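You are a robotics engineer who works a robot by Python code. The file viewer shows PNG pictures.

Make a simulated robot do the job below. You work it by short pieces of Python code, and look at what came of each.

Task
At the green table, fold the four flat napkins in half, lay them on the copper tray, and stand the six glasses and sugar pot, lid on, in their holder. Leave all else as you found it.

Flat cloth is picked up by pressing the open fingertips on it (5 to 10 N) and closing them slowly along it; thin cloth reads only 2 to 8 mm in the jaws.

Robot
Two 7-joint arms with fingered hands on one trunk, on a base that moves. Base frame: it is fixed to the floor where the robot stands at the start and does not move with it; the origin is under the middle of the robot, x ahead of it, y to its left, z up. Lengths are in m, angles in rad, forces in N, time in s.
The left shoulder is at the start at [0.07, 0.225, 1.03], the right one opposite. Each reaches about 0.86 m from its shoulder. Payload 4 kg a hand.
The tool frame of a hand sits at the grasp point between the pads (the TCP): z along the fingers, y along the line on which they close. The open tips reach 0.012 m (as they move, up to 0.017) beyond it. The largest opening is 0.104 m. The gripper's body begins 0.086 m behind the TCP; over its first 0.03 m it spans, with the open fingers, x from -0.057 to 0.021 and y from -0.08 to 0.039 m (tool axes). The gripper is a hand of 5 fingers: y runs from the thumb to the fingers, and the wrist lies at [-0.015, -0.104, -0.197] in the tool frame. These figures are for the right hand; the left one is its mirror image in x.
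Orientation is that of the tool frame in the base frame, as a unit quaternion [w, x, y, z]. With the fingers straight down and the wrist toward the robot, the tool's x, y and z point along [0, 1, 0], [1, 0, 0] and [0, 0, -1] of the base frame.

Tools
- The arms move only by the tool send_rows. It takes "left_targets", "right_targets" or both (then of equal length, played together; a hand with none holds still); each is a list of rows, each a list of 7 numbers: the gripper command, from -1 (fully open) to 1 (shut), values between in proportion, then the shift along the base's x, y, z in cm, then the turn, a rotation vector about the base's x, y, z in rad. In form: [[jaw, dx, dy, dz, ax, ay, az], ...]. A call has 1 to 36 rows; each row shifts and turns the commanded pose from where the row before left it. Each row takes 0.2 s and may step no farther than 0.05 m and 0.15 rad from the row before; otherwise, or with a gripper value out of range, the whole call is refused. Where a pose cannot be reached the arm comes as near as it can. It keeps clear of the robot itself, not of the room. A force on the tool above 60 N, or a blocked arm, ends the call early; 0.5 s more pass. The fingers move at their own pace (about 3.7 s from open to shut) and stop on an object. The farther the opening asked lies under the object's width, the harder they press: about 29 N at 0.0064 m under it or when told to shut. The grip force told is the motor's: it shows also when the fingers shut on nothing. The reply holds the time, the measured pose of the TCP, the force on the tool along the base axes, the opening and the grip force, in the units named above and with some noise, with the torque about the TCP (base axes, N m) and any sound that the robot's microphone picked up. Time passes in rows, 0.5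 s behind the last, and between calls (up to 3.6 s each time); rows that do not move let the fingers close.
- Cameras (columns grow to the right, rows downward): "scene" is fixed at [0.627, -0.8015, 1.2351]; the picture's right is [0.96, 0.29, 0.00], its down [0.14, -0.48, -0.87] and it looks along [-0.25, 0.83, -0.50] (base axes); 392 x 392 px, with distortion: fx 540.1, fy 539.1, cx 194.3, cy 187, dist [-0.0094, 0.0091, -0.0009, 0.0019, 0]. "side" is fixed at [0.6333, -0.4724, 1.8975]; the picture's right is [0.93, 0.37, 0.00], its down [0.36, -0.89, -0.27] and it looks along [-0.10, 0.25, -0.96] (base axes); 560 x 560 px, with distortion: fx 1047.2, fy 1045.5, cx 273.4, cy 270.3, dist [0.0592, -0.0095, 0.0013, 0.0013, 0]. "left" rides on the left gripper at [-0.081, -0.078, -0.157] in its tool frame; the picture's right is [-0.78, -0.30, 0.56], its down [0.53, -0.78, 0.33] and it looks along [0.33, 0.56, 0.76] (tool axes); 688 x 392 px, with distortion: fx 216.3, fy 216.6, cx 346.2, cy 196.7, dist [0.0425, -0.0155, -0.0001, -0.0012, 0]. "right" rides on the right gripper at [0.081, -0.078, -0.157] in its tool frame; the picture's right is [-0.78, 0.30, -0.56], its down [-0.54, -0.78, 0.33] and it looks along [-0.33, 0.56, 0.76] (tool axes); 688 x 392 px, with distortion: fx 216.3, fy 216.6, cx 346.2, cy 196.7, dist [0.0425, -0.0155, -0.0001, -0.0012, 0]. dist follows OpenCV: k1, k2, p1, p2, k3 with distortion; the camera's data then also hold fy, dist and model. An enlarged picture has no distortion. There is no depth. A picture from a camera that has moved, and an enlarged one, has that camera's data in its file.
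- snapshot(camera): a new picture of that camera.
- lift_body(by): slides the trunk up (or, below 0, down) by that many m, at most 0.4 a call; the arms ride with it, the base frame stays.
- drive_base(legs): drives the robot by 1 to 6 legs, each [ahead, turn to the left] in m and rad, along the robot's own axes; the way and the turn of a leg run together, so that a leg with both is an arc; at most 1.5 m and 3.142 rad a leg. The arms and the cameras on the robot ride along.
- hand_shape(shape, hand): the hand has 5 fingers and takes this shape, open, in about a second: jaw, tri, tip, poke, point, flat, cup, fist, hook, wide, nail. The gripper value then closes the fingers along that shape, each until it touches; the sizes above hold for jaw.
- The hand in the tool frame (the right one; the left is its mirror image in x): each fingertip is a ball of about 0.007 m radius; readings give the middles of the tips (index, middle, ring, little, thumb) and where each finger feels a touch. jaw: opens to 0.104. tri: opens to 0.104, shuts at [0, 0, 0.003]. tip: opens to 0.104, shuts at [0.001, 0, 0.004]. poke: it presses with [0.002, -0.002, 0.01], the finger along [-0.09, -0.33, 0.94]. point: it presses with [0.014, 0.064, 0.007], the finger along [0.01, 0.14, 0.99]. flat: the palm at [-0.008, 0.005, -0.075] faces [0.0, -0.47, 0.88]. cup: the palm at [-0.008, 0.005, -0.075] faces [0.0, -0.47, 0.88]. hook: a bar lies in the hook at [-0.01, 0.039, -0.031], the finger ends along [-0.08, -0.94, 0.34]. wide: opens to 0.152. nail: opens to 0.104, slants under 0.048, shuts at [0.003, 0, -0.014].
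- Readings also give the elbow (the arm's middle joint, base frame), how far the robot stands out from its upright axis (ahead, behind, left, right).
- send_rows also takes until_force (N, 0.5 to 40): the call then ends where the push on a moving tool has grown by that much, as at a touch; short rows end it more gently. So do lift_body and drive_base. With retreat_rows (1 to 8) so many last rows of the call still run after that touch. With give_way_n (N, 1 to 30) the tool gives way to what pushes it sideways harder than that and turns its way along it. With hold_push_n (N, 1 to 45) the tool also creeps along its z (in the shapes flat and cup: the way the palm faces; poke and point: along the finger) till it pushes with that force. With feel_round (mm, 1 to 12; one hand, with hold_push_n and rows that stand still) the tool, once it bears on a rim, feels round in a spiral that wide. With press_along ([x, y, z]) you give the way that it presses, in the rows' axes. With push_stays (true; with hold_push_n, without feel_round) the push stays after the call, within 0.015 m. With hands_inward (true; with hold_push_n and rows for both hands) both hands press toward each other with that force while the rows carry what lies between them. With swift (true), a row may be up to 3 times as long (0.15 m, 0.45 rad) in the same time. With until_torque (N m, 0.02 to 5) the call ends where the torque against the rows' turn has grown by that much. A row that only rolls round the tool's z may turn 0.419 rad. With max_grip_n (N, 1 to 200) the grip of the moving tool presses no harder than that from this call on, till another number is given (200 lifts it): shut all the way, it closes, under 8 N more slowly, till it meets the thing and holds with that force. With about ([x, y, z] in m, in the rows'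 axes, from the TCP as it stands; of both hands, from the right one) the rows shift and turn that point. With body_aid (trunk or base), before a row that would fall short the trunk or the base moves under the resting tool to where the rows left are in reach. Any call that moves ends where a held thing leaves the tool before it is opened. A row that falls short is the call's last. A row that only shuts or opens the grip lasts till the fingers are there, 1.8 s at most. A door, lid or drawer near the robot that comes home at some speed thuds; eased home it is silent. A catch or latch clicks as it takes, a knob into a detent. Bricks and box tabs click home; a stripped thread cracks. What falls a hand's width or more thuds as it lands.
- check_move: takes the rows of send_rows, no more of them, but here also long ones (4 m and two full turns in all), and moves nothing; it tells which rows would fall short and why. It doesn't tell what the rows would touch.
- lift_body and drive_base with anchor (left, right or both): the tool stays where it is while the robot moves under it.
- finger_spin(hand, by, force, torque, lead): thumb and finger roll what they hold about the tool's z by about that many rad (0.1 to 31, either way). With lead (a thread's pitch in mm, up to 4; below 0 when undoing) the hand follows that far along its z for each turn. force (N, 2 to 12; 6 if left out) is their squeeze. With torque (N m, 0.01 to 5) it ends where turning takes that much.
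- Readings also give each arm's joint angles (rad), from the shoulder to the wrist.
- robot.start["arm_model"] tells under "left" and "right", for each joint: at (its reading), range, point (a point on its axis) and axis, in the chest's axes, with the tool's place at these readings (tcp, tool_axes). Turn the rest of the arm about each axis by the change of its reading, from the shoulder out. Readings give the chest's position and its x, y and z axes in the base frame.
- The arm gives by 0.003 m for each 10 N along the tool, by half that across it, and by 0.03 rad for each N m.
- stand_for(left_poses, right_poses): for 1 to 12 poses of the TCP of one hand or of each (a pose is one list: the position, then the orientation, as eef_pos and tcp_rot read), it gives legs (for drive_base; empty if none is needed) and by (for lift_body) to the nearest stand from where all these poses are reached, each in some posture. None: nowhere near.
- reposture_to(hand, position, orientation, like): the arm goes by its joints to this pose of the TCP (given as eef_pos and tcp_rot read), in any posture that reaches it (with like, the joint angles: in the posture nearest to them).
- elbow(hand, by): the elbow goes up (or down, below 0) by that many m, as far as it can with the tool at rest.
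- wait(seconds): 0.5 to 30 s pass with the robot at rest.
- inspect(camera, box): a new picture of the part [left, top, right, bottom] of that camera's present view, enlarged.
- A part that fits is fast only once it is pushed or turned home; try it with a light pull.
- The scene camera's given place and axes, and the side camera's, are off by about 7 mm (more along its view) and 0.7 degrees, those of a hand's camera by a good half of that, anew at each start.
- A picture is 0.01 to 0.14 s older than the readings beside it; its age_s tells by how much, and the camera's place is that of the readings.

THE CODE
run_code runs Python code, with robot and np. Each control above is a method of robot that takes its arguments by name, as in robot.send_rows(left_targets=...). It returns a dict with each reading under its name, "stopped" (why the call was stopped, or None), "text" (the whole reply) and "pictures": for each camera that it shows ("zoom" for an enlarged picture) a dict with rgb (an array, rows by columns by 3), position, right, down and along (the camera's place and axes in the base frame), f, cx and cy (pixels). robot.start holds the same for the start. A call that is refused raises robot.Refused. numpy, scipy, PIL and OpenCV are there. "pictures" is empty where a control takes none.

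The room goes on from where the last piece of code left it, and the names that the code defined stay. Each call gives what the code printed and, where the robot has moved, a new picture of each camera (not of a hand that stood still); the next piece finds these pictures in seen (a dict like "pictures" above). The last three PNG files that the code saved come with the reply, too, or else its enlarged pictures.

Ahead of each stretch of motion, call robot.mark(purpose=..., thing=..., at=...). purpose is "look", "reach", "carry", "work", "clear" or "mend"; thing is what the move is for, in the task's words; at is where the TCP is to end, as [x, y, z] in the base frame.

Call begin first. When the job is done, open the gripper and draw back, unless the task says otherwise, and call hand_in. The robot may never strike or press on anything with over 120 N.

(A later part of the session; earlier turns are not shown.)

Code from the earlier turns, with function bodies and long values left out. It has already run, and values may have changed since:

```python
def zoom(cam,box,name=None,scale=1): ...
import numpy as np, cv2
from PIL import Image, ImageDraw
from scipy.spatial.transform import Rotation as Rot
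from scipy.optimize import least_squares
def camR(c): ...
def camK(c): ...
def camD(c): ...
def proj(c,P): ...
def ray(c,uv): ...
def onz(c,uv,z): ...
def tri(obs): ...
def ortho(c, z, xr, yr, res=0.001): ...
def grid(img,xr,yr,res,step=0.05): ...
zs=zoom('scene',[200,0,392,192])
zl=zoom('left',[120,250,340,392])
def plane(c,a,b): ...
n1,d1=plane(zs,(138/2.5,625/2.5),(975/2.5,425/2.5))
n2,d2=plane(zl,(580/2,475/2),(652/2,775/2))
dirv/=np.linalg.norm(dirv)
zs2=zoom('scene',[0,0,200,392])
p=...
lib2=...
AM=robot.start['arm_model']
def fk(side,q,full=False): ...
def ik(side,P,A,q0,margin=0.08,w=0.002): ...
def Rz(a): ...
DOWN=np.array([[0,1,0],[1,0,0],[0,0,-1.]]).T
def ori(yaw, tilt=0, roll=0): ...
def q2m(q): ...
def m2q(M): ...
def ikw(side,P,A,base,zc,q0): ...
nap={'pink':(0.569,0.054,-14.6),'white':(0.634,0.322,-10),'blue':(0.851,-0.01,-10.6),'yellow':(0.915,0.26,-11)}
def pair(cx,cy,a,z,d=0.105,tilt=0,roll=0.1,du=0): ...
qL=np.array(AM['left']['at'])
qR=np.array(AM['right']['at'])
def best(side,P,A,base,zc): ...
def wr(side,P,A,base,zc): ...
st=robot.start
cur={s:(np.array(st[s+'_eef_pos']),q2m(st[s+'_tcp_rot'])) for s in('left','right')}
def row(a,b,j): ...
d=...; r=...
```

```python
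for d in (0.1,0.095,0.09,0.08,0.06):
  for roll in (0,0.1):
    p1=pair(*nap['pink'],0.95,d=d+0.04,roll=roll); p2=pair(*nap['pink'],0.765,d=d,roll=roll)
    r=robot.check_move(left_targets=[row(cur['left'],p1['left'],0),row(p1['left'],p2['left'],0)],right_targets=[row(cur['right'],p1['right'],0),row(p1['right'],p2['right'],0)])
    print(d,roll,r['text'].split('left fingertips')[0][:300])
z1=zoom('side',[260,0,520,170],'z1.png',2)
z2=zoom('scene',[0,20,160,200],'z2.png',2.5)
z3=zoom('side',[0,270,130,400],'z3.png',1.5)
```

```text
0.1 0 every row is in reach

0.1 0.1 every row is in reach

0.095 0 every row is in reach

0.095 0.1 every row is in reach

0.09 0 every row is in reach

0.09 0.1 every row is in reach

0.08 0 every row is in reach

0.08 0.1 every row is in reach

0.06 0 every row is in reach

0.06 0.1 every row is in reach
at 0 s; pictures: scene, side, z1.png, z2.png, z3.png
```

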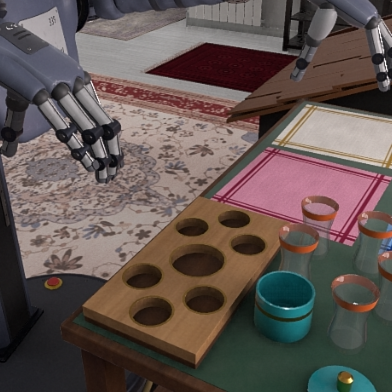

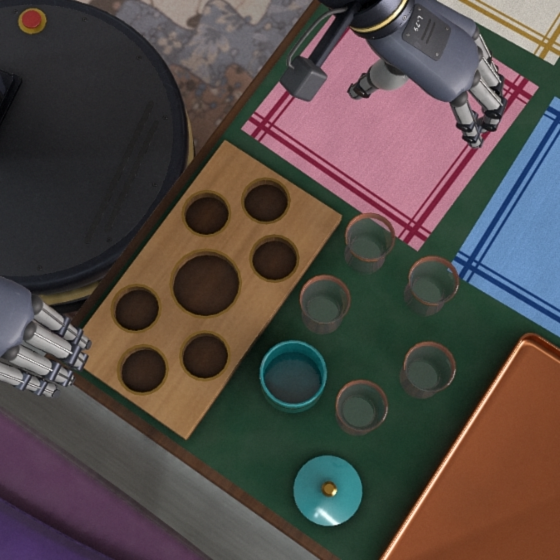

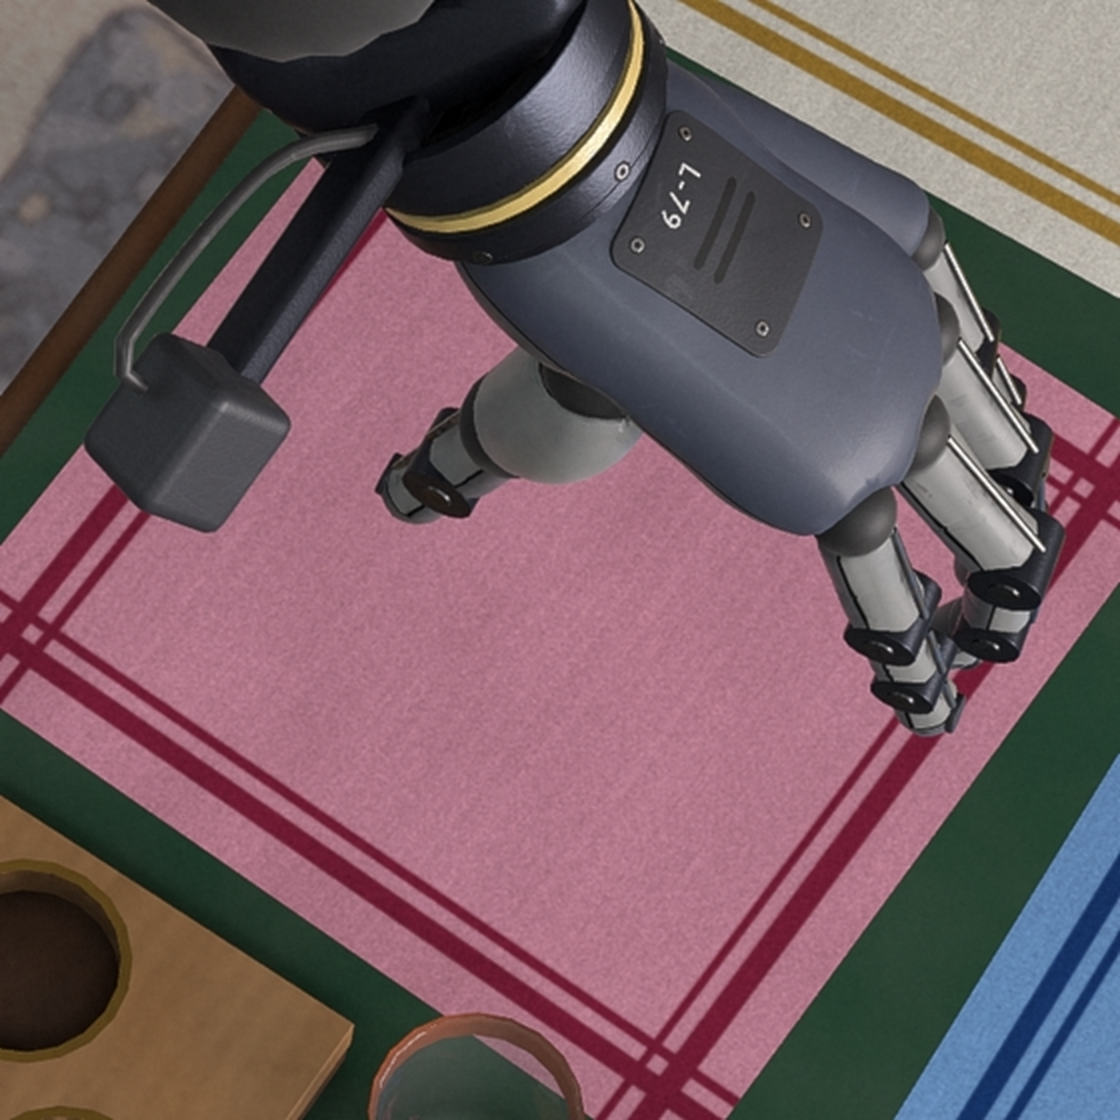

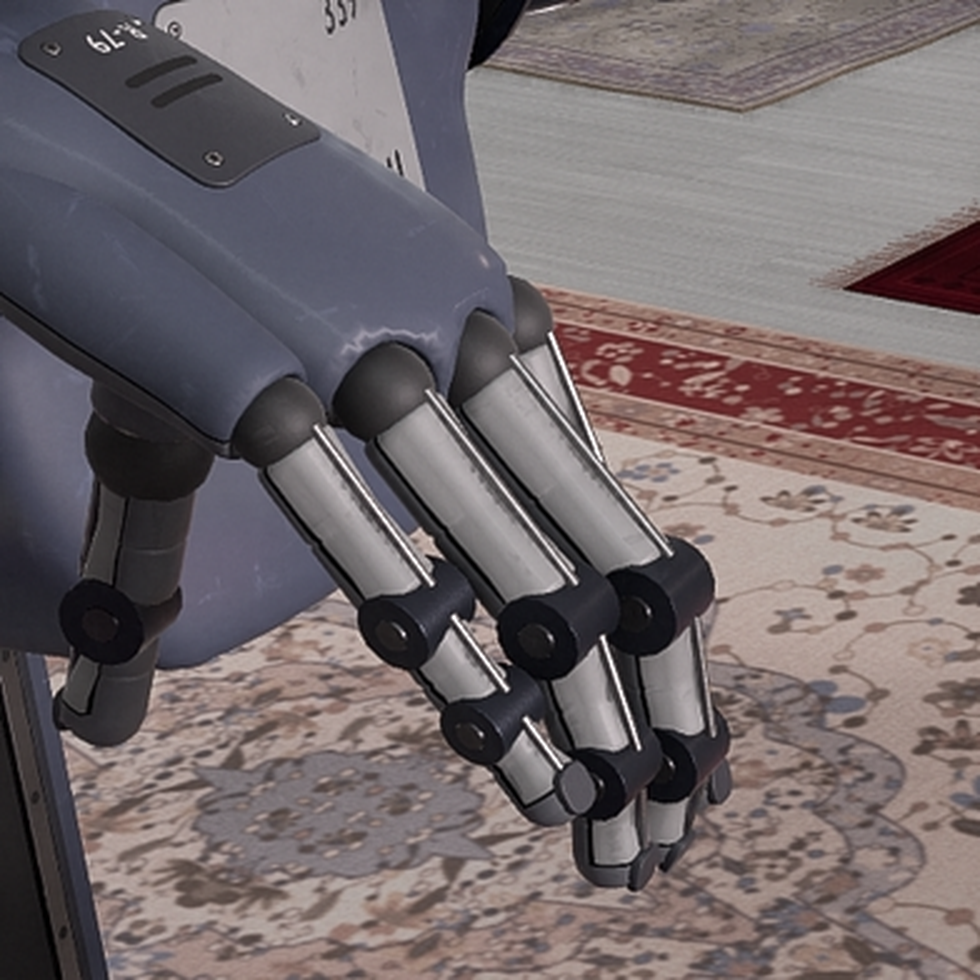

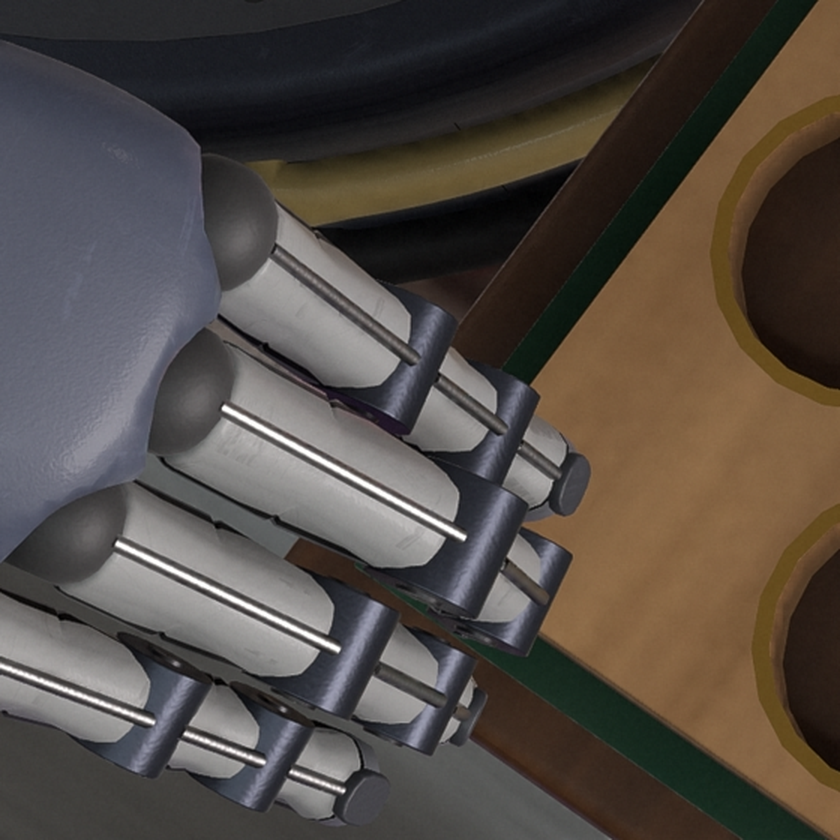

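```python
import itertools,time
t0=time.time()
def score(base,zc):
    es=[]
    L=[pair(*nap[n],z,d=0.106,roll=0.06) for n in('white','blue','yellow') for z in (0.765,0.96)]
    L+=[pair(0.868,-0.32,-12,0.97,tilt=0.3,du=0.07,roll=0.06),pair(0.868,-0.32,-12,0.88,tilt=0.35,du=0.07,roll=0.06),pair(0.868,-0.32,-12,0.775,tilt=0.4,du=-0.035,roll=0.06)]
    for pp in L:
        es.append(max(best(s,*pp[s],base,zc)[1] for s in pp))
    return np.array(es)
for x,th,zc in itertools.product((0.24,0.28),(-0.08,0.0,0.08),(1.035,1.11,1.19)):
    e=score((x,x*th/2,th),zc); print(x,th,zc,np.round(e*1000))
print(time.time()-t0)
```

```text
0.24 -0.08 1.035 [40. 33.  0.  0. 27. 31.  0.  0.  0.]
0.24 -0.08 1.11 [31. 41.  0.  0. 35. 26.  0.  0.  0.]
0.24 -0.08 1.19 [25. 42.  0.  0. 49. 26.  0.  0.  0.]
0.24 0.0 1.035 [12.  7.  0.  0.  0.  2. 26. 17.  0.]
0.24 0.0 1.11 [ 5. 13.  0.  0.  4.  0. 22. 20.  0.]
0.24 0.0 1.19 [ 0. 14.  0.  0. 20.  0. 24. 31.  0.]
0.24 0.08 1.035 [ 0.  0.  0.  0.  0.  0. 58. 50.  0.]
0.24 0.08 1.11 [ 0.  0.  0.  0.  0.  0. 55. 53.  3.]
0.24 0.08 1.19 [ 0.  0.  0.  0.  0.  0. 57. 63. 18.]
0.28 -0.08 1.035 [49. 40.  0.  0. 12. 16.  0.  0.  0.]
0.28 -0.08 1.11 [36. 51.  0.  0. 19. 11.  0.  0.  0.]
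0.28 -0.08 1.19 [25. 54.  0.  0. 31. 11.  0.  0.  0.]
0.28 0.0 1.035 [23. 14.  0.  0.  0.  0.  7.  0.  0.]
0.28 0.0 1.11 [12. 24.  0.  0.  0.  0.  4.  2.  0.]
0.28 0.0 1.19 [ 2. 26.  0.  0.  1.  0.  5. 11.  0.]
0.28 0.08 1.035 [ 0.  0.  0.  0.  0.  0. 41. 34.  0.]
0.28 0.08 1.11 [ 0.  0.  0.  0.  0.  0. 38. 37.  0.]
0.28 0.08 1.19 [ 0.  0.  0.  0.  0.  0. 40. 45.  5.]
5.576621055603027
at 0 s; pictures: none, as the robot has not moved
```

```python
lib3='''
from scipy.spatial.transform import Slerp
ST={}; LOG=[]
def upd(r,tag=''):
    for k,v in r.items():
        if k not in('pictures','text','arm_model'): ST[k]=v
    LOG.append((tag,{k:v for k,v in r.items() if k!='arm_model'}))
    return r
def pose(s): return (np.array(ST[s+'_eef_pos'],float),q2m(ST[s+'_tcp_rot']))
def jw(w): return float(np.clip(1-2*w/0.104,-1,1))
JAW={'left':-1.0,'right':-1.0}
def brief(r,sides=('left','right')):
    print('t',r.get('time_s'),'stopped:',r.get('stopped'))
    for s in sides:
        if s+'_eef_pos' in r: print(' ',s,r[s+'_eef_pos'],r[s+'_tcp_rot'],'F',r[s+'_contact_force'],'w',r[s+'_gripper_width'],'g',r[s+'_grip_force'])
    known=('time_s','left_eef_pos','left_tcp_rot','left_contact_force','left_moment','left_gripper_width','left_grip_force','left_shape','left_fingertips','left_joint angles','left_elbow','right_eef_pos','right_tcp_rot','right_contact_force','right_moment','right_gripper_width','right_grip_force','right_shape','right_fingertips','right_joint angles','right_elbow','trunk travel','stands out','chest axes','chest position')
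    for l in r['text'].splitlines():
        if not l.startswith(known): print('  >',l)
def dense(wps,blend,n=60):
    # polyline through waypoints (P,R,jaw) with rounded corners; returns points and waypoint parameter
    P=np.array([w[0] for w in wps],float); m=len(P); out=[]; 
    L=np.linalg.norm(np.diff(P,axis=0),axis=1); bl=np.broadcast_to(blend,(m,))
    def at(s):
        i=int(min(np.floor(s),m-2)); return P[i]+(P[i+1]-P[i])*(s-i)
    S_=np.linspace(0,m-1,(m-1)*n+1); pts=np.array([at(s) for s in S_])
    for i in range(1,m-1):
        a=min(0.5,bl[i]/max(L[i-1],1e-6)); b=min(0.5,bl[i]/max(L[i],1e-6))
        if bl[i]<=0: continue
        k=(S_>i-a)&(S_<i+b); t=np.where(S_[k]<i,0.5*(S_[k]-(i-a))/a,0.5+0.5*(S_[k]-i)/b)[:,None]
        pts[k]=(1-t)**2*at(i-a)+2*t*(1-t)*P[i]+t*t*at(i+b)
    sl=Slerp(np.arange(m),Rot.from_matrix([w[1] for w in wps]))
    return S_,pts,sl(S_),np.interp(S_,np.arange(m),[w[2] for w in wps])
def plan(paths,v=0.035,w=0.11,blend=0.04,ease=(1,1),nmin=1,vseg=None):
    # paths: {side:[(P,R,jaw),...]} all of equal length; starts from the present pose
    D={s:dense([pose(s)+(JAW[s],)]+list(p),blend) for s,p in paths.items()}
    cost=0
    for s,(S_,pts,R,j) in D.items():
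        vv=v if vseg is None else np.array(vseg)[np.minimum(S_[:-1].astype(int),len(vseg)-1)]
        c=np.maximum(np.linalg.norm(np.diff(pts,axis=0),axis=1)/vv,(R[1:]*R[:-1].inv()).magnitude()/w); cost=np.maximum(cost,c)
    cost=cost+1e-6; T=np.r_[0,np.cumsum(cost)]; tot=T[-1]
    n=max(nmin,int(np.ceil(tot+0.9*(ease[0]+ease[1])*min(1,tot/2))))
    sp=np.ones(n)
    for k,f in enumerate((0.4,0.75)):
        if n>3+k:
            if ease[0]: sp[k]=min(sp[k],f)
            if ease[1]: sp[-1-k]=min(sp[-1-k],f)
    tt=np.r_[0,np.cumsum(sp)]/sp.sum()*tot; rows={}; 
    for s,(S_,pts,R,j) in D.items():
        ss=np.interp(tt,T,S_); pp=np.stack([np.interp(ss,S_,pts[:,i]) for i in range(3)],1); RR=Slerp(S_,R)(np.clip(ss,0,S_[-1])); jj=np.interp(ss,S_,j)
        dr=(RR[1:]*RR[:-1].inv()).as_rotvec()
        rows[s+'_targets']=[[float(np.clip(jj[i+1],-1,1))]+[float(x) for x in (pp[i+1]-pp[i])*100]+[float(x) for x in dr[i]] for i in range(n)]
    return rows
def send(rows,tag='',quiet=False,**kw):
    r=upd(robot.send_rows(**rows,**kw),tag)
    for k,v in rows.items(): JAW[k.split('_')[0]]=v[-1][0]
    if not quiet: brief(r,[k.split('_')[0] for k in rows])
    return r
def check(rows):
    t=robot.check_move(**rows)['text']; ok=t.startswith('every row is in reach')
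    if not ok: print('CHECK:',t[:900])
    return ok
def go(paths,tag='',kw={},**pk):
    rows=plan(paths,**pk)
    if not check(rows): raise RuntimeError('not in reach')
    r=send(rows,tag,**kw)
    for s,p in paths.items():
        P,R=pose(s); print('  err',s,np.round((P-p[-1][0])*1000,1),np.round(Rot.from_matrix(R@p[-1][1].T).as_rotvec(),3))
    return r
def big(c,name,s=2):
    im=Image.fromarray(c['rgb']); im.resize((int(im.width*s),int(im.height*s)),Image.LANCZOS).save(name)
'''
open('lib3.py','w').write(lib3); exec(lib3)
upd(robot.start,'start')
jo=jw(0.055)
pa=pair(*nap['pink'],0.95,d=0.112,roll=0.06,du=-0.02); pb=pair(*nap['pink'],0.835,d=0.106,roll=0.06,du=-0.005)
robot.mark(purpose='reach',thing='pink napkin',at=[float(x) for x in pair(*nap['pink'],0.765,d=0.106)['right'][0]])
r=go({s:[pa[s]+(jo,),pb[s]+(jo,)] for s in('left','right')},'pink_above',blend=0.07)
print(r['text']); print(r['pictures'].keys())
```

```text
CHECK: right hand would fall short: row 12, 13, 15 (row 12: joint 1, 2 at its end (1 is at the shoulder); short by 0.033 m and 0.017 rad; another posture of the arm reaches the last pose; with body_aid the robot looks for a place from which the rows are in reach)
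left fingertips at the last pose, as now bent (base frame): [[0.645, 0.138, 0.831], [0.651, 0.154, 0.829], [0.656, 0.17, 0.832], [0.657, 0.186, 0.85], [0.534, 0.173, 0.832]]
right fingertips at the last pose, as now bent (base frame): [[0.595, -0.056, 0.832], [0.591, -0.073, 0.83], [0.587, -0.089, 0.833], [0.581, -0.104, 0.851], [0.48, -0.032, 0.832]]
Traceback (most recent call last):
  File "code16", line 78, in <module>
    r=go({s:[pa[s]+(jo,),pb[s]+(jo,)] for s in('left','right')},'pink_above',blend=0.07)
RuntimeError: not in reach
at 0 s; pictures: scene, side
```

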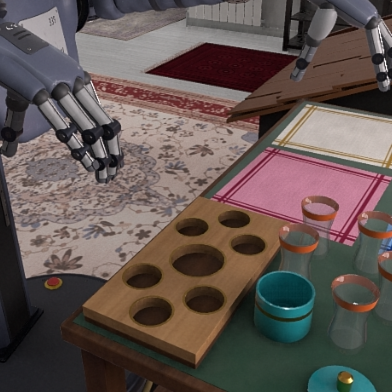

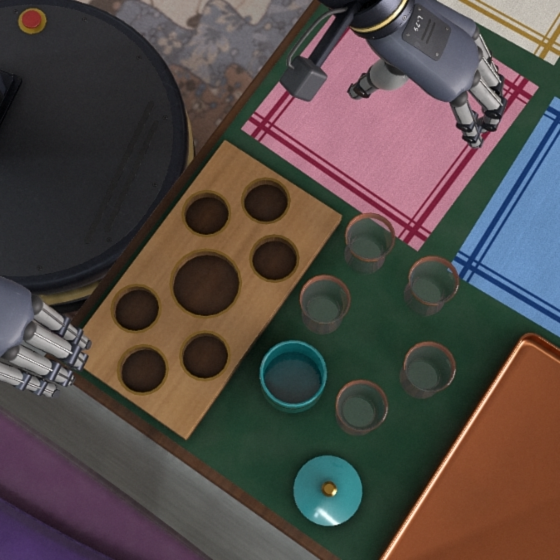

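```python
rng=np.random.default_rng(0)
def postures(side,P,A,base=(0,0,0),zc=1.035,n=60,margin=0.05):
    rg=np.array(AM[side]['range']); out=[]
    for i in range(n):
        q,e=ikw(side,P,A,base,zc,rng.uniform(rg[:,0],rg[:,1]))
        if e<0.002:
            el=Rz(base[2])@fk(side,q,True)[2][3]+[base[0],base[1],zc]; out.append((el[2],q,el,np.min(np.minimum(q-rg[:,0],rg[:,1]-q))))
    out.sort(key=lambda x:x[0]); return out
for o in postures('right',*pa['right'],n=70): print(np.round(o[1],2),np.round(o[2],2),round(o[3],2))
print('left')
for o in postures('left',*pb['left'],n=30): print(np.round(o[1],2),np.round(o[2],2),round(o[3],2))
```

```text
[ 1.57  0.41 -1.19  1.91  1.   -1.93  1.55] [ 0.38 -0.34  1.04] 0.08
[ 1.57  0.41 -1.19  1.91  1.   -1.93  1.55] [ 0.38 -0.34  1.04] 0.08
[ 1.57  0.41 -1.19  1.91  1.   -1.93  1.55] [ 0.38 -0.34  1.04] 0.08
[ 1.57  0.41 -1.19  1.91  1.   -1.93  1.55] [ 0.38 -0.34  1.04] 0.08
[ 1.57  0.41 -1.2   1.91  1.   -1.93  1.55] [ 0.38 -0.34  1.04] 0.08
[ 1.57  0.41 -1.2   1.91  1.   -1.93  1.55] [ 0.38 -0.34  1.04] 0.08
[ 1.57  0.41 -1.2   1.91  1.   -1.93  1.55] [ 0.38 -0.34  1.04] 0.08
[ 1.57  0.41 -1.19  1.91  1.   -1.93  1.55] [ 0.38 -0.34  1.04] 0.08
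[ 1.59  0.41 -1.22  1.91  1.02 -1.91  1.56] [ 0.38 -0.34  1.04] 0.1
[ 1.64  0.43 -1.28  1.91 -2.07  1.86 -1.55] [ 0.38 -0.34  1.06] 0.15
[ 1.73  0.45 -1.38  1.91  1.13 -1.79  1.63] [ 0.37 -0.35  1.08] 0.22
[ 1.75  0.45 -1.4   1.91  1.14 -1.77  1.64] [ 0.37 -0.35  1.09] 0.24
[ 1.83  0.46 -1.5   1.91 -1.94  1.7  -1.47] [ 0.36 -0.35  1.11] 0.31
[ 1.84  0.46 -1.51  1.91  1.21 -1.69  1.67] [ 0.36 -0.35  1.11] 0.32
[ 1.93  0.46 -1.61  1.91  1.27 -1.6   1.7 ] [ 0.35 -0.35  1.14] 0.4
[ 2.04  0.45 -1.74  1.91  1.34 -1.5   1.73] [ 0.34 -0.35  1.17] 0.5
[ 2.15  0.43 -1.87  1.91  1.41 -1.39  1.75] [ 0.33 -0.34  1.2 ] 0.6
[ 2.18  0.42 -1.89  1.91  1.42 -1.37  1.76] [ 0.33 -0.34  1.2 ] 0.6
[ 2.21  0.41 -1.93  1.91 -1.7   1.33 -1.38] [ 0.32 -0.34  1.21] 0.6
[ 2.27  0.39 -2.    1.91 -1.66  1.27 -1.37] [ 0.31 -0.33  1.23] 0.57
[ 2.27  0.39 -2.    1.91 -1.66  1.27 -1.37] [ 0.31 -0.33  1.23] 0.56
[ 2.36  0.35 -2.1   1.91 -1.6   1.18 -1.37] [ 0.3  -0.32  1.25] 0.46
[ 2.36  0.34 -2.11  1.91  1.54 -1.17  1.78] [ 0.3  -0.32  1.25] 0.46
[ 2.51  0.24 -2.29  1.91  1.67 -0.99  1.77] [ 0.27 -0.29  1.28] 0.28
[ 2.58  0.18 -2.37  1.91  1.74 -0.9   1.75] [ 0.26 -0.27  1.3 ] 0.2
[ 2.67  0.08 -2.48  1.91 -1.28  0.75 -1.43] [ 0.24 -0.24  1.32] 0.08
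[ 2.67  0.07 -2.49  1.91 -1.28  0.75 -1.43] [ 0.23 -0.24  1.32] 0.08
[ 2.67  0.07 -2.49  1.91  1.87 -0.75  1.71] [ 0.23 -0.24  1.32] 0.08
left
[ 0.74 -0.32  0.23  1.81 -0.15 -1.89 -0.42] [0.3  0.13 0.81] 0.08
[ 0.74 -0.32  0.24  1.81 -0.15 -1.89 -0.42] [0.3  0.13 0.81] 0.08
[ 0.8   0.4  -0.42  1.81  0.62 -1.7   0.35] [0.3  0.35 0.83] 0.31
[ 0.81  0.42 -0.44  1.81  0.64 -1.69  0.37] [0.3  0.35 0.83] 0.32
[ 0.9   0.55 -0.62  1.81 -2.37  1.58 -2.65] [0.3  0.39 0.86] 0.35
[ 0.9   0.56 -0.62  1.81  0.78 -1.57  0.5 ] [0.3  0.39 0.87] 0.43
[ 1.08  0.71 -0.91  1.81  0.93 -1.41  0.64] [0.31 0.43 0.92] 0.6
[ 1.36  0.81 -1.3   1.81  1.07 -1.2   0.78] [0.31 0.45 0.99] 0.7
[ 1.73  0.82 -1.78  1.81 -1.94  0.96 -2.24] [0.31 0.45 1.06] 0.7
[ 1.77  0.82 -1.83  1.81 -1.93  0.94 -2.22] [0.31 0.45 1.07] 0.7
[ 2.06  0.71 -2.24  1.81 -1.81  0.69 -2.12] [0.31 0.43 1.14] 0.33
[-1.    2.49  0.79  1.81 -1.77  0.61 -2.09] [0.3  0.42 1.16] 0.08
[-1.    2.49  0.79  1.81  1.37 -0.61  1.05] [0.3  0.42 1.16] 0.08
[-1.    2.49  0.79  1.81  1.37 -0.61  1.05] [0.3  0.42 1.16] 0.08
[-1.    2.49  0.79  1.81 -1.77  0.61 -2.09] [0.3  0.42 1.16] 0.08
[-1.    2.49  0.79  1.81  1.37 -0.61  1.05] [0.3  0.42 1.16] 0.08
[ 2.16  0.64 -2.39  1.81  1.38 -0.58  1.06] [0.3  0.41 1.17] 0.18
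[ 2.22  0.58 -2.49  1.81 -1.73  0.51 -2.06] [0.3  0.4  1.19] 0.08
[ 2.22  0.58 -2.49  1.81 -1.73  0.51 -2.06] [0.3  0.4  1.19] 0.08
[ 2.22  0.58 -2.49  1.81 -1.73  0.51 -2.06] [0.3  0.4  1.19] 0.08
at 0 s; pictures: none, as the robot has not moved
```

```python
tgt=pair(*nap['pink'],0.93,d=0.125,roll=0.06,du=-0.02)['right']
qt,e=ikw('right',*tgt,(0,0,0),1.035,[1.75,0.5,-1.4,1.9,1.15,-1.7,1.6]); print(qt,e)
for t in np.linspace(0,1,11):
    P,A,pts,_=fk('right',qR+(qt-qR)*t,True); print(round(t,1),P+[0,0,1.035],'elbow',pts[3]+[0,0,1.035],'z',A[:,2])
robot.mark(purpose='reach',thing='pink napkin',at=[float(x) for x in pair(*nap['pink'],0.765,d=0.106)['left'][0]])
r=go({'left':[pa['left']+(jo,),pb['left']+(jo,)]},'pink_above_L',blend=0.07)
print(r['text']); print(r['pictures'].keys())
```

```text
[ 1.7278  0.4992 -1.4387  1.9625  1.1242 -1.7348  1.6599] 2.525536071239641e-06
0.0 [ 0.3499 -0.3753  0.9943] elbow [-0.053  -0.4746  1.2085] z [-0.0001 -0.0002 -1.    ]
0.1 [ 0.3623 -0.3759  0.9759] elbow [-0.0359 -0.5103  1.159 ] z [-0.0077  0.143  -0.9897]
0.2 [ 0.3799 -0.3661  0.9555] elbow [-0.0059 -0.5361  1.1117] z [-0.0298  0.2626 -0.9645]
0.3 [ 0.4015 -0.3458  0.9362] elbow [ 0.0354 -0.5512  1.0703] z [-0.0653  0.3511 -0.9341]
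0.4 [ 0.4249 -0.316   0.9204] elbow [ 0.0852 -0.555   1.0377] z [-0.1087  0.404  -0.9083]
0.5 [ 0.448  -0.2787  0.9094] elbow [ 0.1404 -0.5476  1.0163] z [-0.1515  0.4197 -0.8949]
0.6 [ 0.4689 -0.2363  0.9036] elbow [ 0.197  -0.5292  1.0072] z [-0.183   0.3996 -0.8982]
0.7 [ 0.4865 -0.1914  0.9031] elbow [ 0.2513 -0.5006  1.0105] z [-0.1916  0.3471 -0.918 ]
0.8 [ 0.5005 -0.1464  0.9074] elbow [ 0.2994 -0.4628  1.0251] z [-0.1665  0.2676 -0.949 ]
0.9 [ 0.5109 -0.103   0.9163] elbow [ 0.3382 -0.4172  1.0491] z [-0.0992  0.1683 -0.9807]
1.0 [ 0.5181 -0.0619  0.93  ] elbow [ 0.3651 -0.3654  1.0795] z [ 0.0151  0.058  -0.9982]
t 3.5 stopped: None
  left [0.59, 0.1577, 0.834] [0.021, 0.791, 0.61, -0.024] F [0.4, 0.4, -0.2] w 0.0545 g 0.2
  > left joints allow a turn about the tool's z of: [2.967, -2.793]
  > robot x, y, heading: [0.0008, -0.0002, 0.002]
  err left [-0.9 -0.1 -1. ] [-0.005 -0.003 -0.002]
time_s: 3.5
left_eef_pos: [0.59, 0.1577, 0.834]
left_tcp_rot: [0.021, 0.791, 0.61, -0.024]
left_contact_force: [0.4, 0.4, -0.2]
left_moment: [-0.03, -0.04, 0.04]
left_gripper_width: 0.0545
left_grip_force: 0.2
left_shape: jaw
left_fingertips: [[-0.0061, 0.0347, 0.0035], [0.011, 0.0333, 0.0044], [0.0271, 0.0352, 0.0003], [0.0419, 0.0375, -0.0124], [-0.0004, -0.0347, 0.0024]]
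left_joint angles: [1.232, 0.787, -1.136, 1.817, 1.005, -1.271, 0.731]
left_elbow: [0.304, 0.446, 0.956]
right_eef_pos: [0.3501, -0.3754, 0.9993]
right_tcp_rot: [0.0, 0.707, 0.707, 0.0]
right_contact_force: [0.3, -0.6, 0.2]
right_moment: [0.1, 0.11, 0.16]
right_gripper_width: 0.1037
right_grip_force: 0.0
right_shape: jaw
right_fingertips: [[0.0064, 0.058, 0.0033], [-0.0106, 0.0581, 0.0041], [-0.0274, 0.059, -0.0003], [-0.0432, 0.0571, -0.0193], [0.0002, -0.059, 0.0021]]
right_joint angles: [0.688, 2.307, -0.4, 2.327, 1.998, -0.874, 0.428]
right_elbow: [-0.053, -0.475, 1.208]
left joints allow a turn about the tool's z of: [2.967, -2.793]
trunk travel left (down, up): [-0.525, 0.415]
robot x, y, heading: [0.0008, -0.0002, 0.002]
stands out: [0.66, 0.27, 0.52, 0.55]
chest position: [0.0001, -0.0001, 1.0342]
chest axes: [[1.0, 0.0, -0.0001], [0.0, 1.0, 0.0001], [0.0001, -0.0001, 1.0]]
dict_keys([])
at 4 s; pictures: scene, left, side
```

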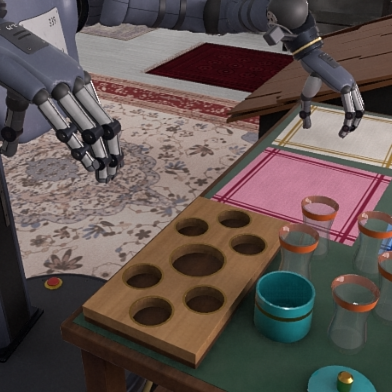

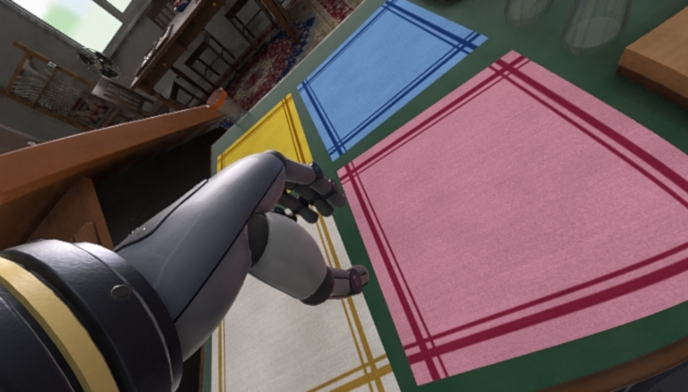

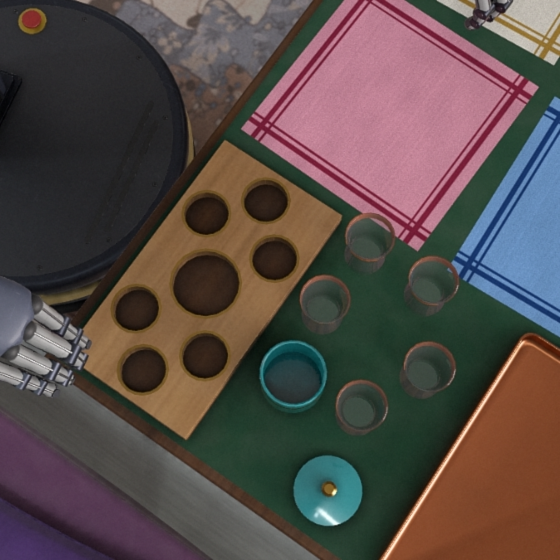

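```python
Z={}
def keep(name,cam,box):
    z=zoom(cam,box); z=dict(z); z['cam']=cam; z['st']={k:ST[k] for k in ST if 'eef' in k or 'tcp_rot' in k}; Z[name]=z; return z
keep('side_holderL','side',[160,130,350,320]); keep('side_holderR','side',[70,260,260,450])
keep('side_glA','side',[290,195,470,375]); keep('side_glB','side',[245,315,475,545]); keep('side_pink','side',[230,0,560,280])
keep('scene_holder','scene',[70,180,290,380]); keep('scene_gl','scene',[240,180,392,392]); keep('scene_nap','scene',[200,90,392,260])
keep('r0_holder','right',[70,70,330,270]); keep('r0_gl','right',[190,20,390,170]); keep('r0_pink','right',[0,0,300,120])
keep('l1_pink','left',[320,30,688,392]); keep('l1_far','left',[190,0,520,190]); keep('l1_g6','left',[180,70,280,140]); keep('l1_white','left',[200,200,440,392])
L1=dict(seen['left']); 
big(Z['l1_g6'],'z1.png'); big(Z['l1_far'],'z2.png'); big(Z['side_pink'],'z3.png')
for k,z in Z.items(): print(k,z['rgb'].shape,z['f'],z['cx'],z['cy'],z['along'])
```

```text
side_holderL (560, 560, 3) 3083.6 334.2 413.5 [-0.099   0.2465 -0.9641]
side_holderR (560, 560, 3) 3087.6 599.1 30.4 [-0.099   0.2465 -0.9641]
side_glA (560, 560, 3) 3253.7 -50.5 234.3 [-0.099   0.2465 -0.9641]
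side_glB (560, 560, 3) 2556.4 69.3 -108.7 [-0.099   0.2465 -0.9641]
side_pink (560, 560, 3) 1784.9 74.0 497.3 [-0.099   0.2465 -0.9641]
scene_holder (392, 392, 3) 960.2 221.8 29.6 [-0.2492  0.8303 -0.4985]
scene_gl (392, 392, 3) 995.3 7.9 12.8 [-0.2492  0.8303 -0.4985]
scene_nap (392, 392, 3) 1103.3 -11.6 220.4 [-0.2492  0.8303 -0.4985]
r0_holder (389, 688, 3) 425.0 622.9 245.3 [ 0.5548 -0.3334 -0.7622]
r0_gl (389, 688, 3) 573.3 488.7 457.8 [ 0.5548 -0.3334 -0.7622]
r0_pink (389, 688, 3) 462.7 783.9 464.3 [ 0.5548 -0.3334 -0.7622]
l1_pink (389, 688, 3) 220.1 296.8 175.1 [ 0.6121  0.1353 -0.7791]
l1_far (389, 688, 3) 453.8 325.4 402.3 [ 0.6121  0.1353 -0.7791]
l1_g6 (389, 688, 3) 1214.4 982.2 699.1 [ 0.6121  0.1353 -0.7791]
l1_white (389, 688, 3) 449.0 396.1 -6.9 [ 0.6121  0.1353 -0.7791]
at 4 s; pictures: z1.png, z2.png, z3.png
```

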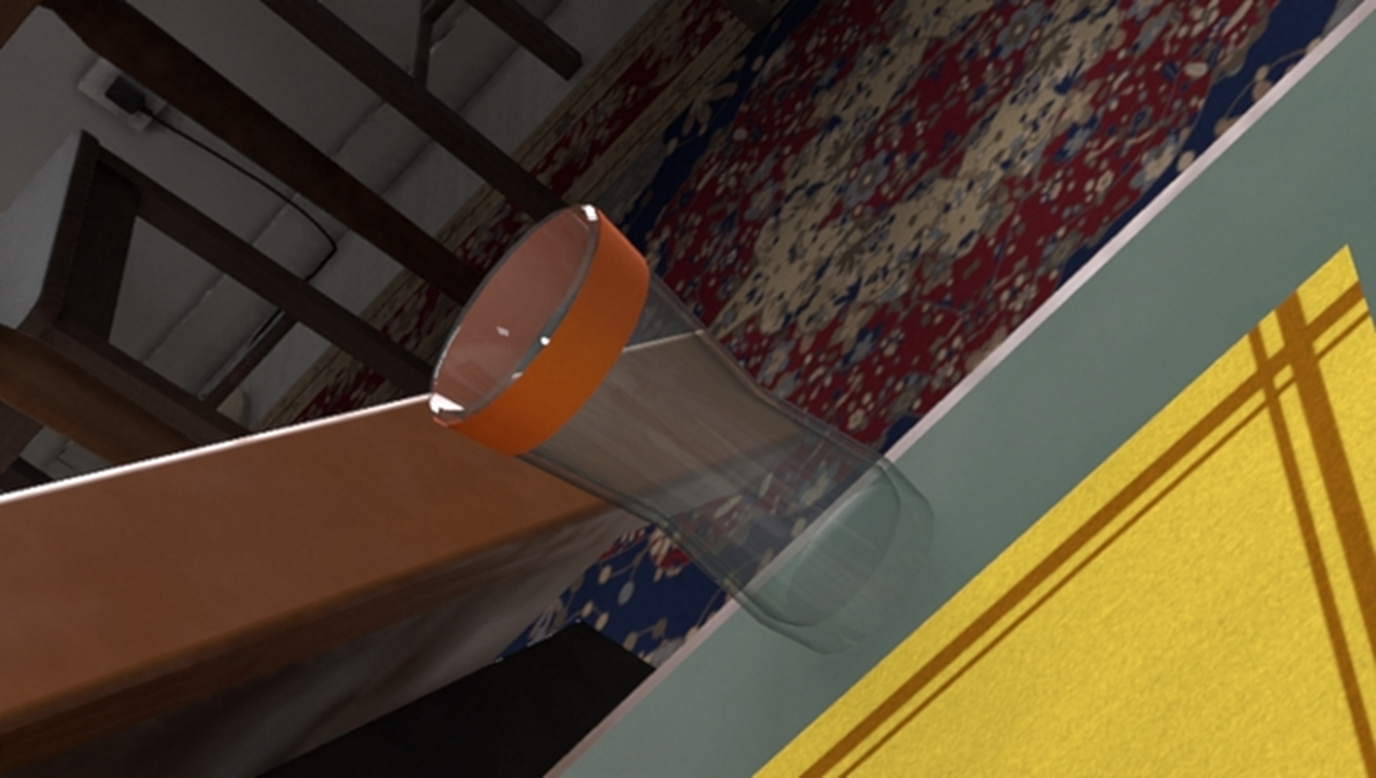

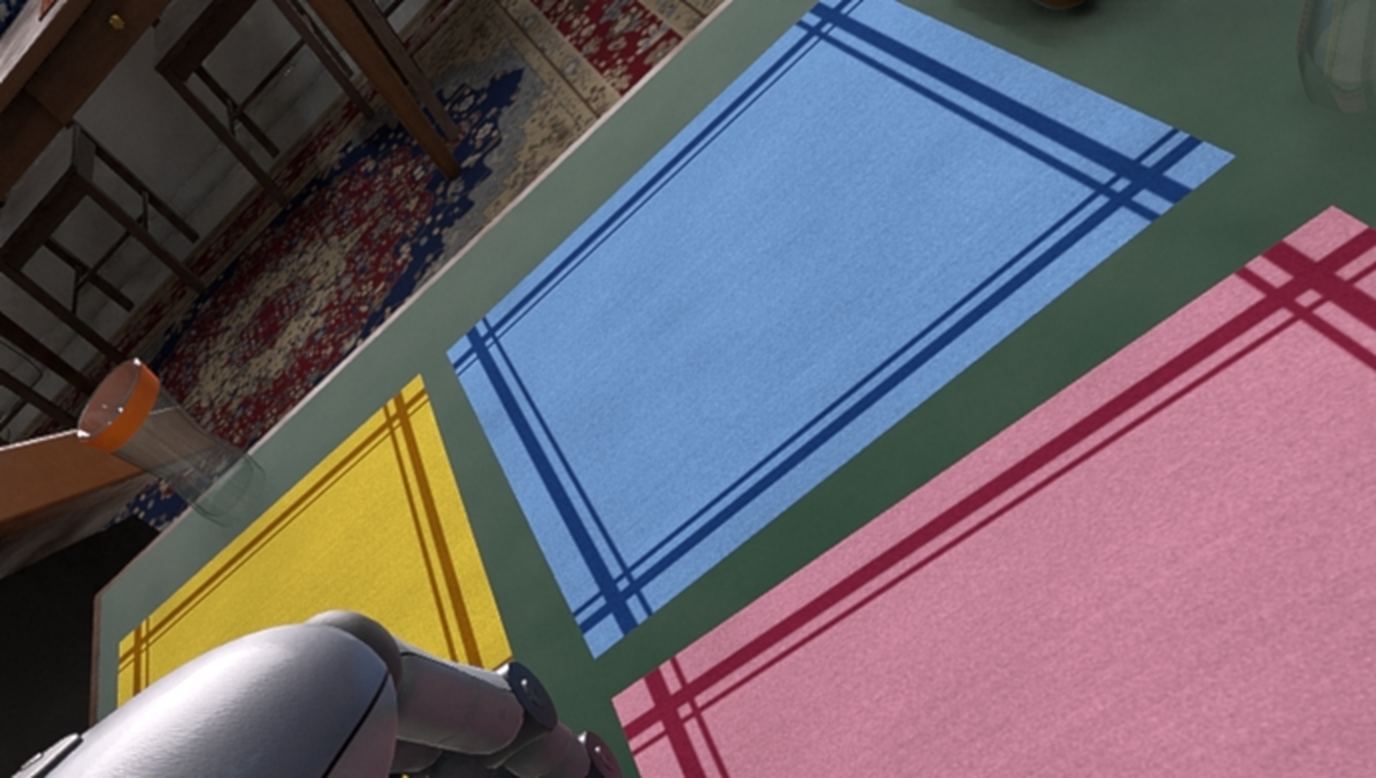

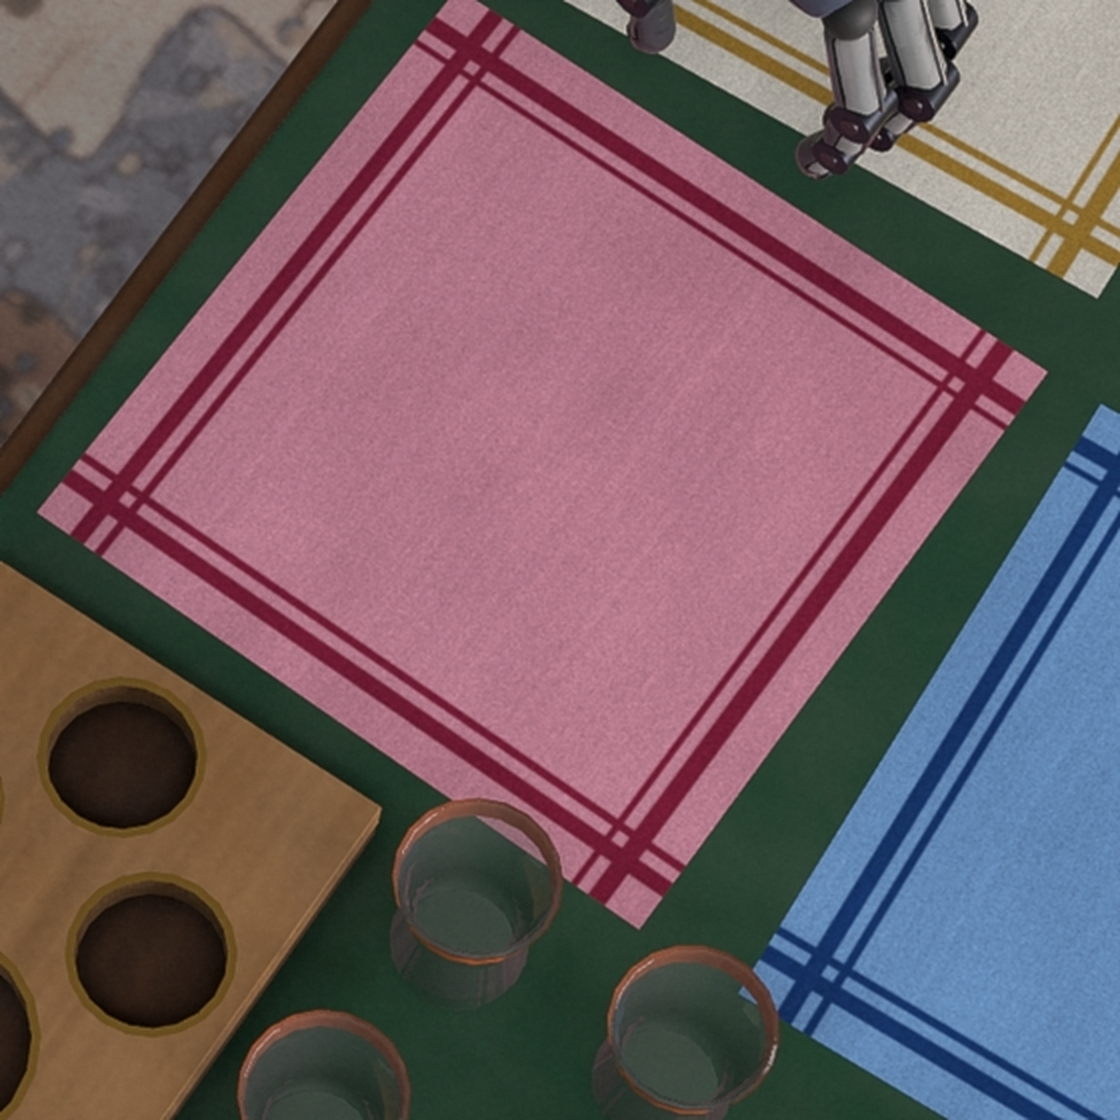

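```python
robot.mark(purpose='reach',thing='pink napkin',at=[float(x) for x in pair(*nap['pink'],0.765,d=0.106)['right'][0]])
r=upd(robot.reposture_to(hand='right',position=[float(x) for x in tgt[0]],orientation=m2q(tgt[1]),like=[float(x) for x in qt]),'rep')
brief(r); print(r['right_joint angles'],r['right_elbow'])
```

```text
t 8.1 stopped: None
  left [0.5905, 0.1578, 0.8341] [0.021, 0.791, 0.61, -0.024] F [0.1, 0.4, -0.8] w 0.0545 g 0.0
  right [0.5184, -0.0621, 0.9298] [-0.019, 0.792, 0.61, 0.022] F [-0.4, -0.5, 1.5] w 0.1037 g 0.0
  > robot x, y, heading: [0.0008, -0.0002, 0.002]
[1.682, 0.494, -1.405, 1.963, 1.094, -1.763, 1.651] [0.368, -0.364, 1.068]
at 8 s; pictures: scene, right, side
```

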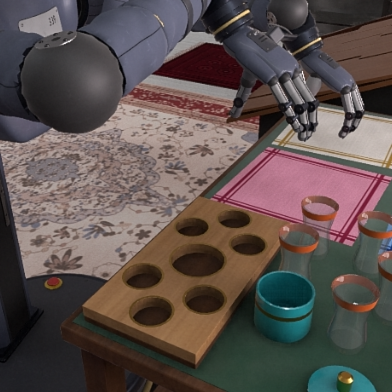

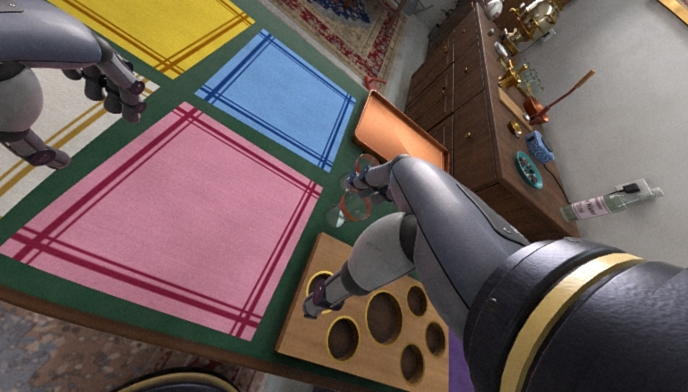

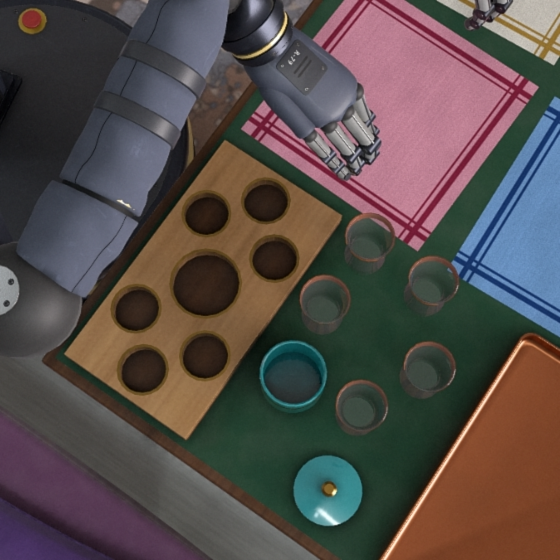

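```python
R1=dict(seen['right'])
keep('r1_pink','right',[0,90,340,350]); keep('r1_far','right',[100,0,400,190]); keep('r1_holder','right',[260,220,470,392])
def tips(s,st=None):
    st=st or ST; P=np.array(st[s+'_eef_pos']); R=q2m(st[s+'_tcp_rot']); return P+np.array(st[s+'_fingertips'])@R.T
def drawtips(z,sides,s=2,idx=(0,1,2,3,4)):
    im=Image.fromarray(z['rgb']); im=im.resize((int(im.width*s),int(im.height*s)),Image.LANCZOS); d=ImageDraw.Draw(im)
    for sd in sides:
        T=tips(sd); uv=(proj(z,T)+0.5)*s
        for i in idx:
            rr=0.007*z['f']/((T[i]-z['position'])@z['along'])*s; u,v=uv[i]
            d.ellipse([u-rr,v-rr,u+rr,v+rr],outline=(0,255,0)); d.point([u,v],fill=(255,255,0))
    return im
keep('t_ll','left',[290,160,400,310]); keep('t_rr','right',[280,150,400,330]); keep('t_rl','right',[20,70,170,190])
keep('t_scene','scene',[222,40,372,190]); keep('t_side','side',[420,0,520,100])
TS={s:tips(s) for s in('left','right')}
drawtips(Z['t_ll'],['left']).save('z1.png'); drawtips(Z['t_rr'],['right']).save('z2.png'); drawtips(Z['t_scene'],['left','right'],3).save('z3.png')
```

```text
at 8 s; pictures: z1.png, z2.png, z3.png
```

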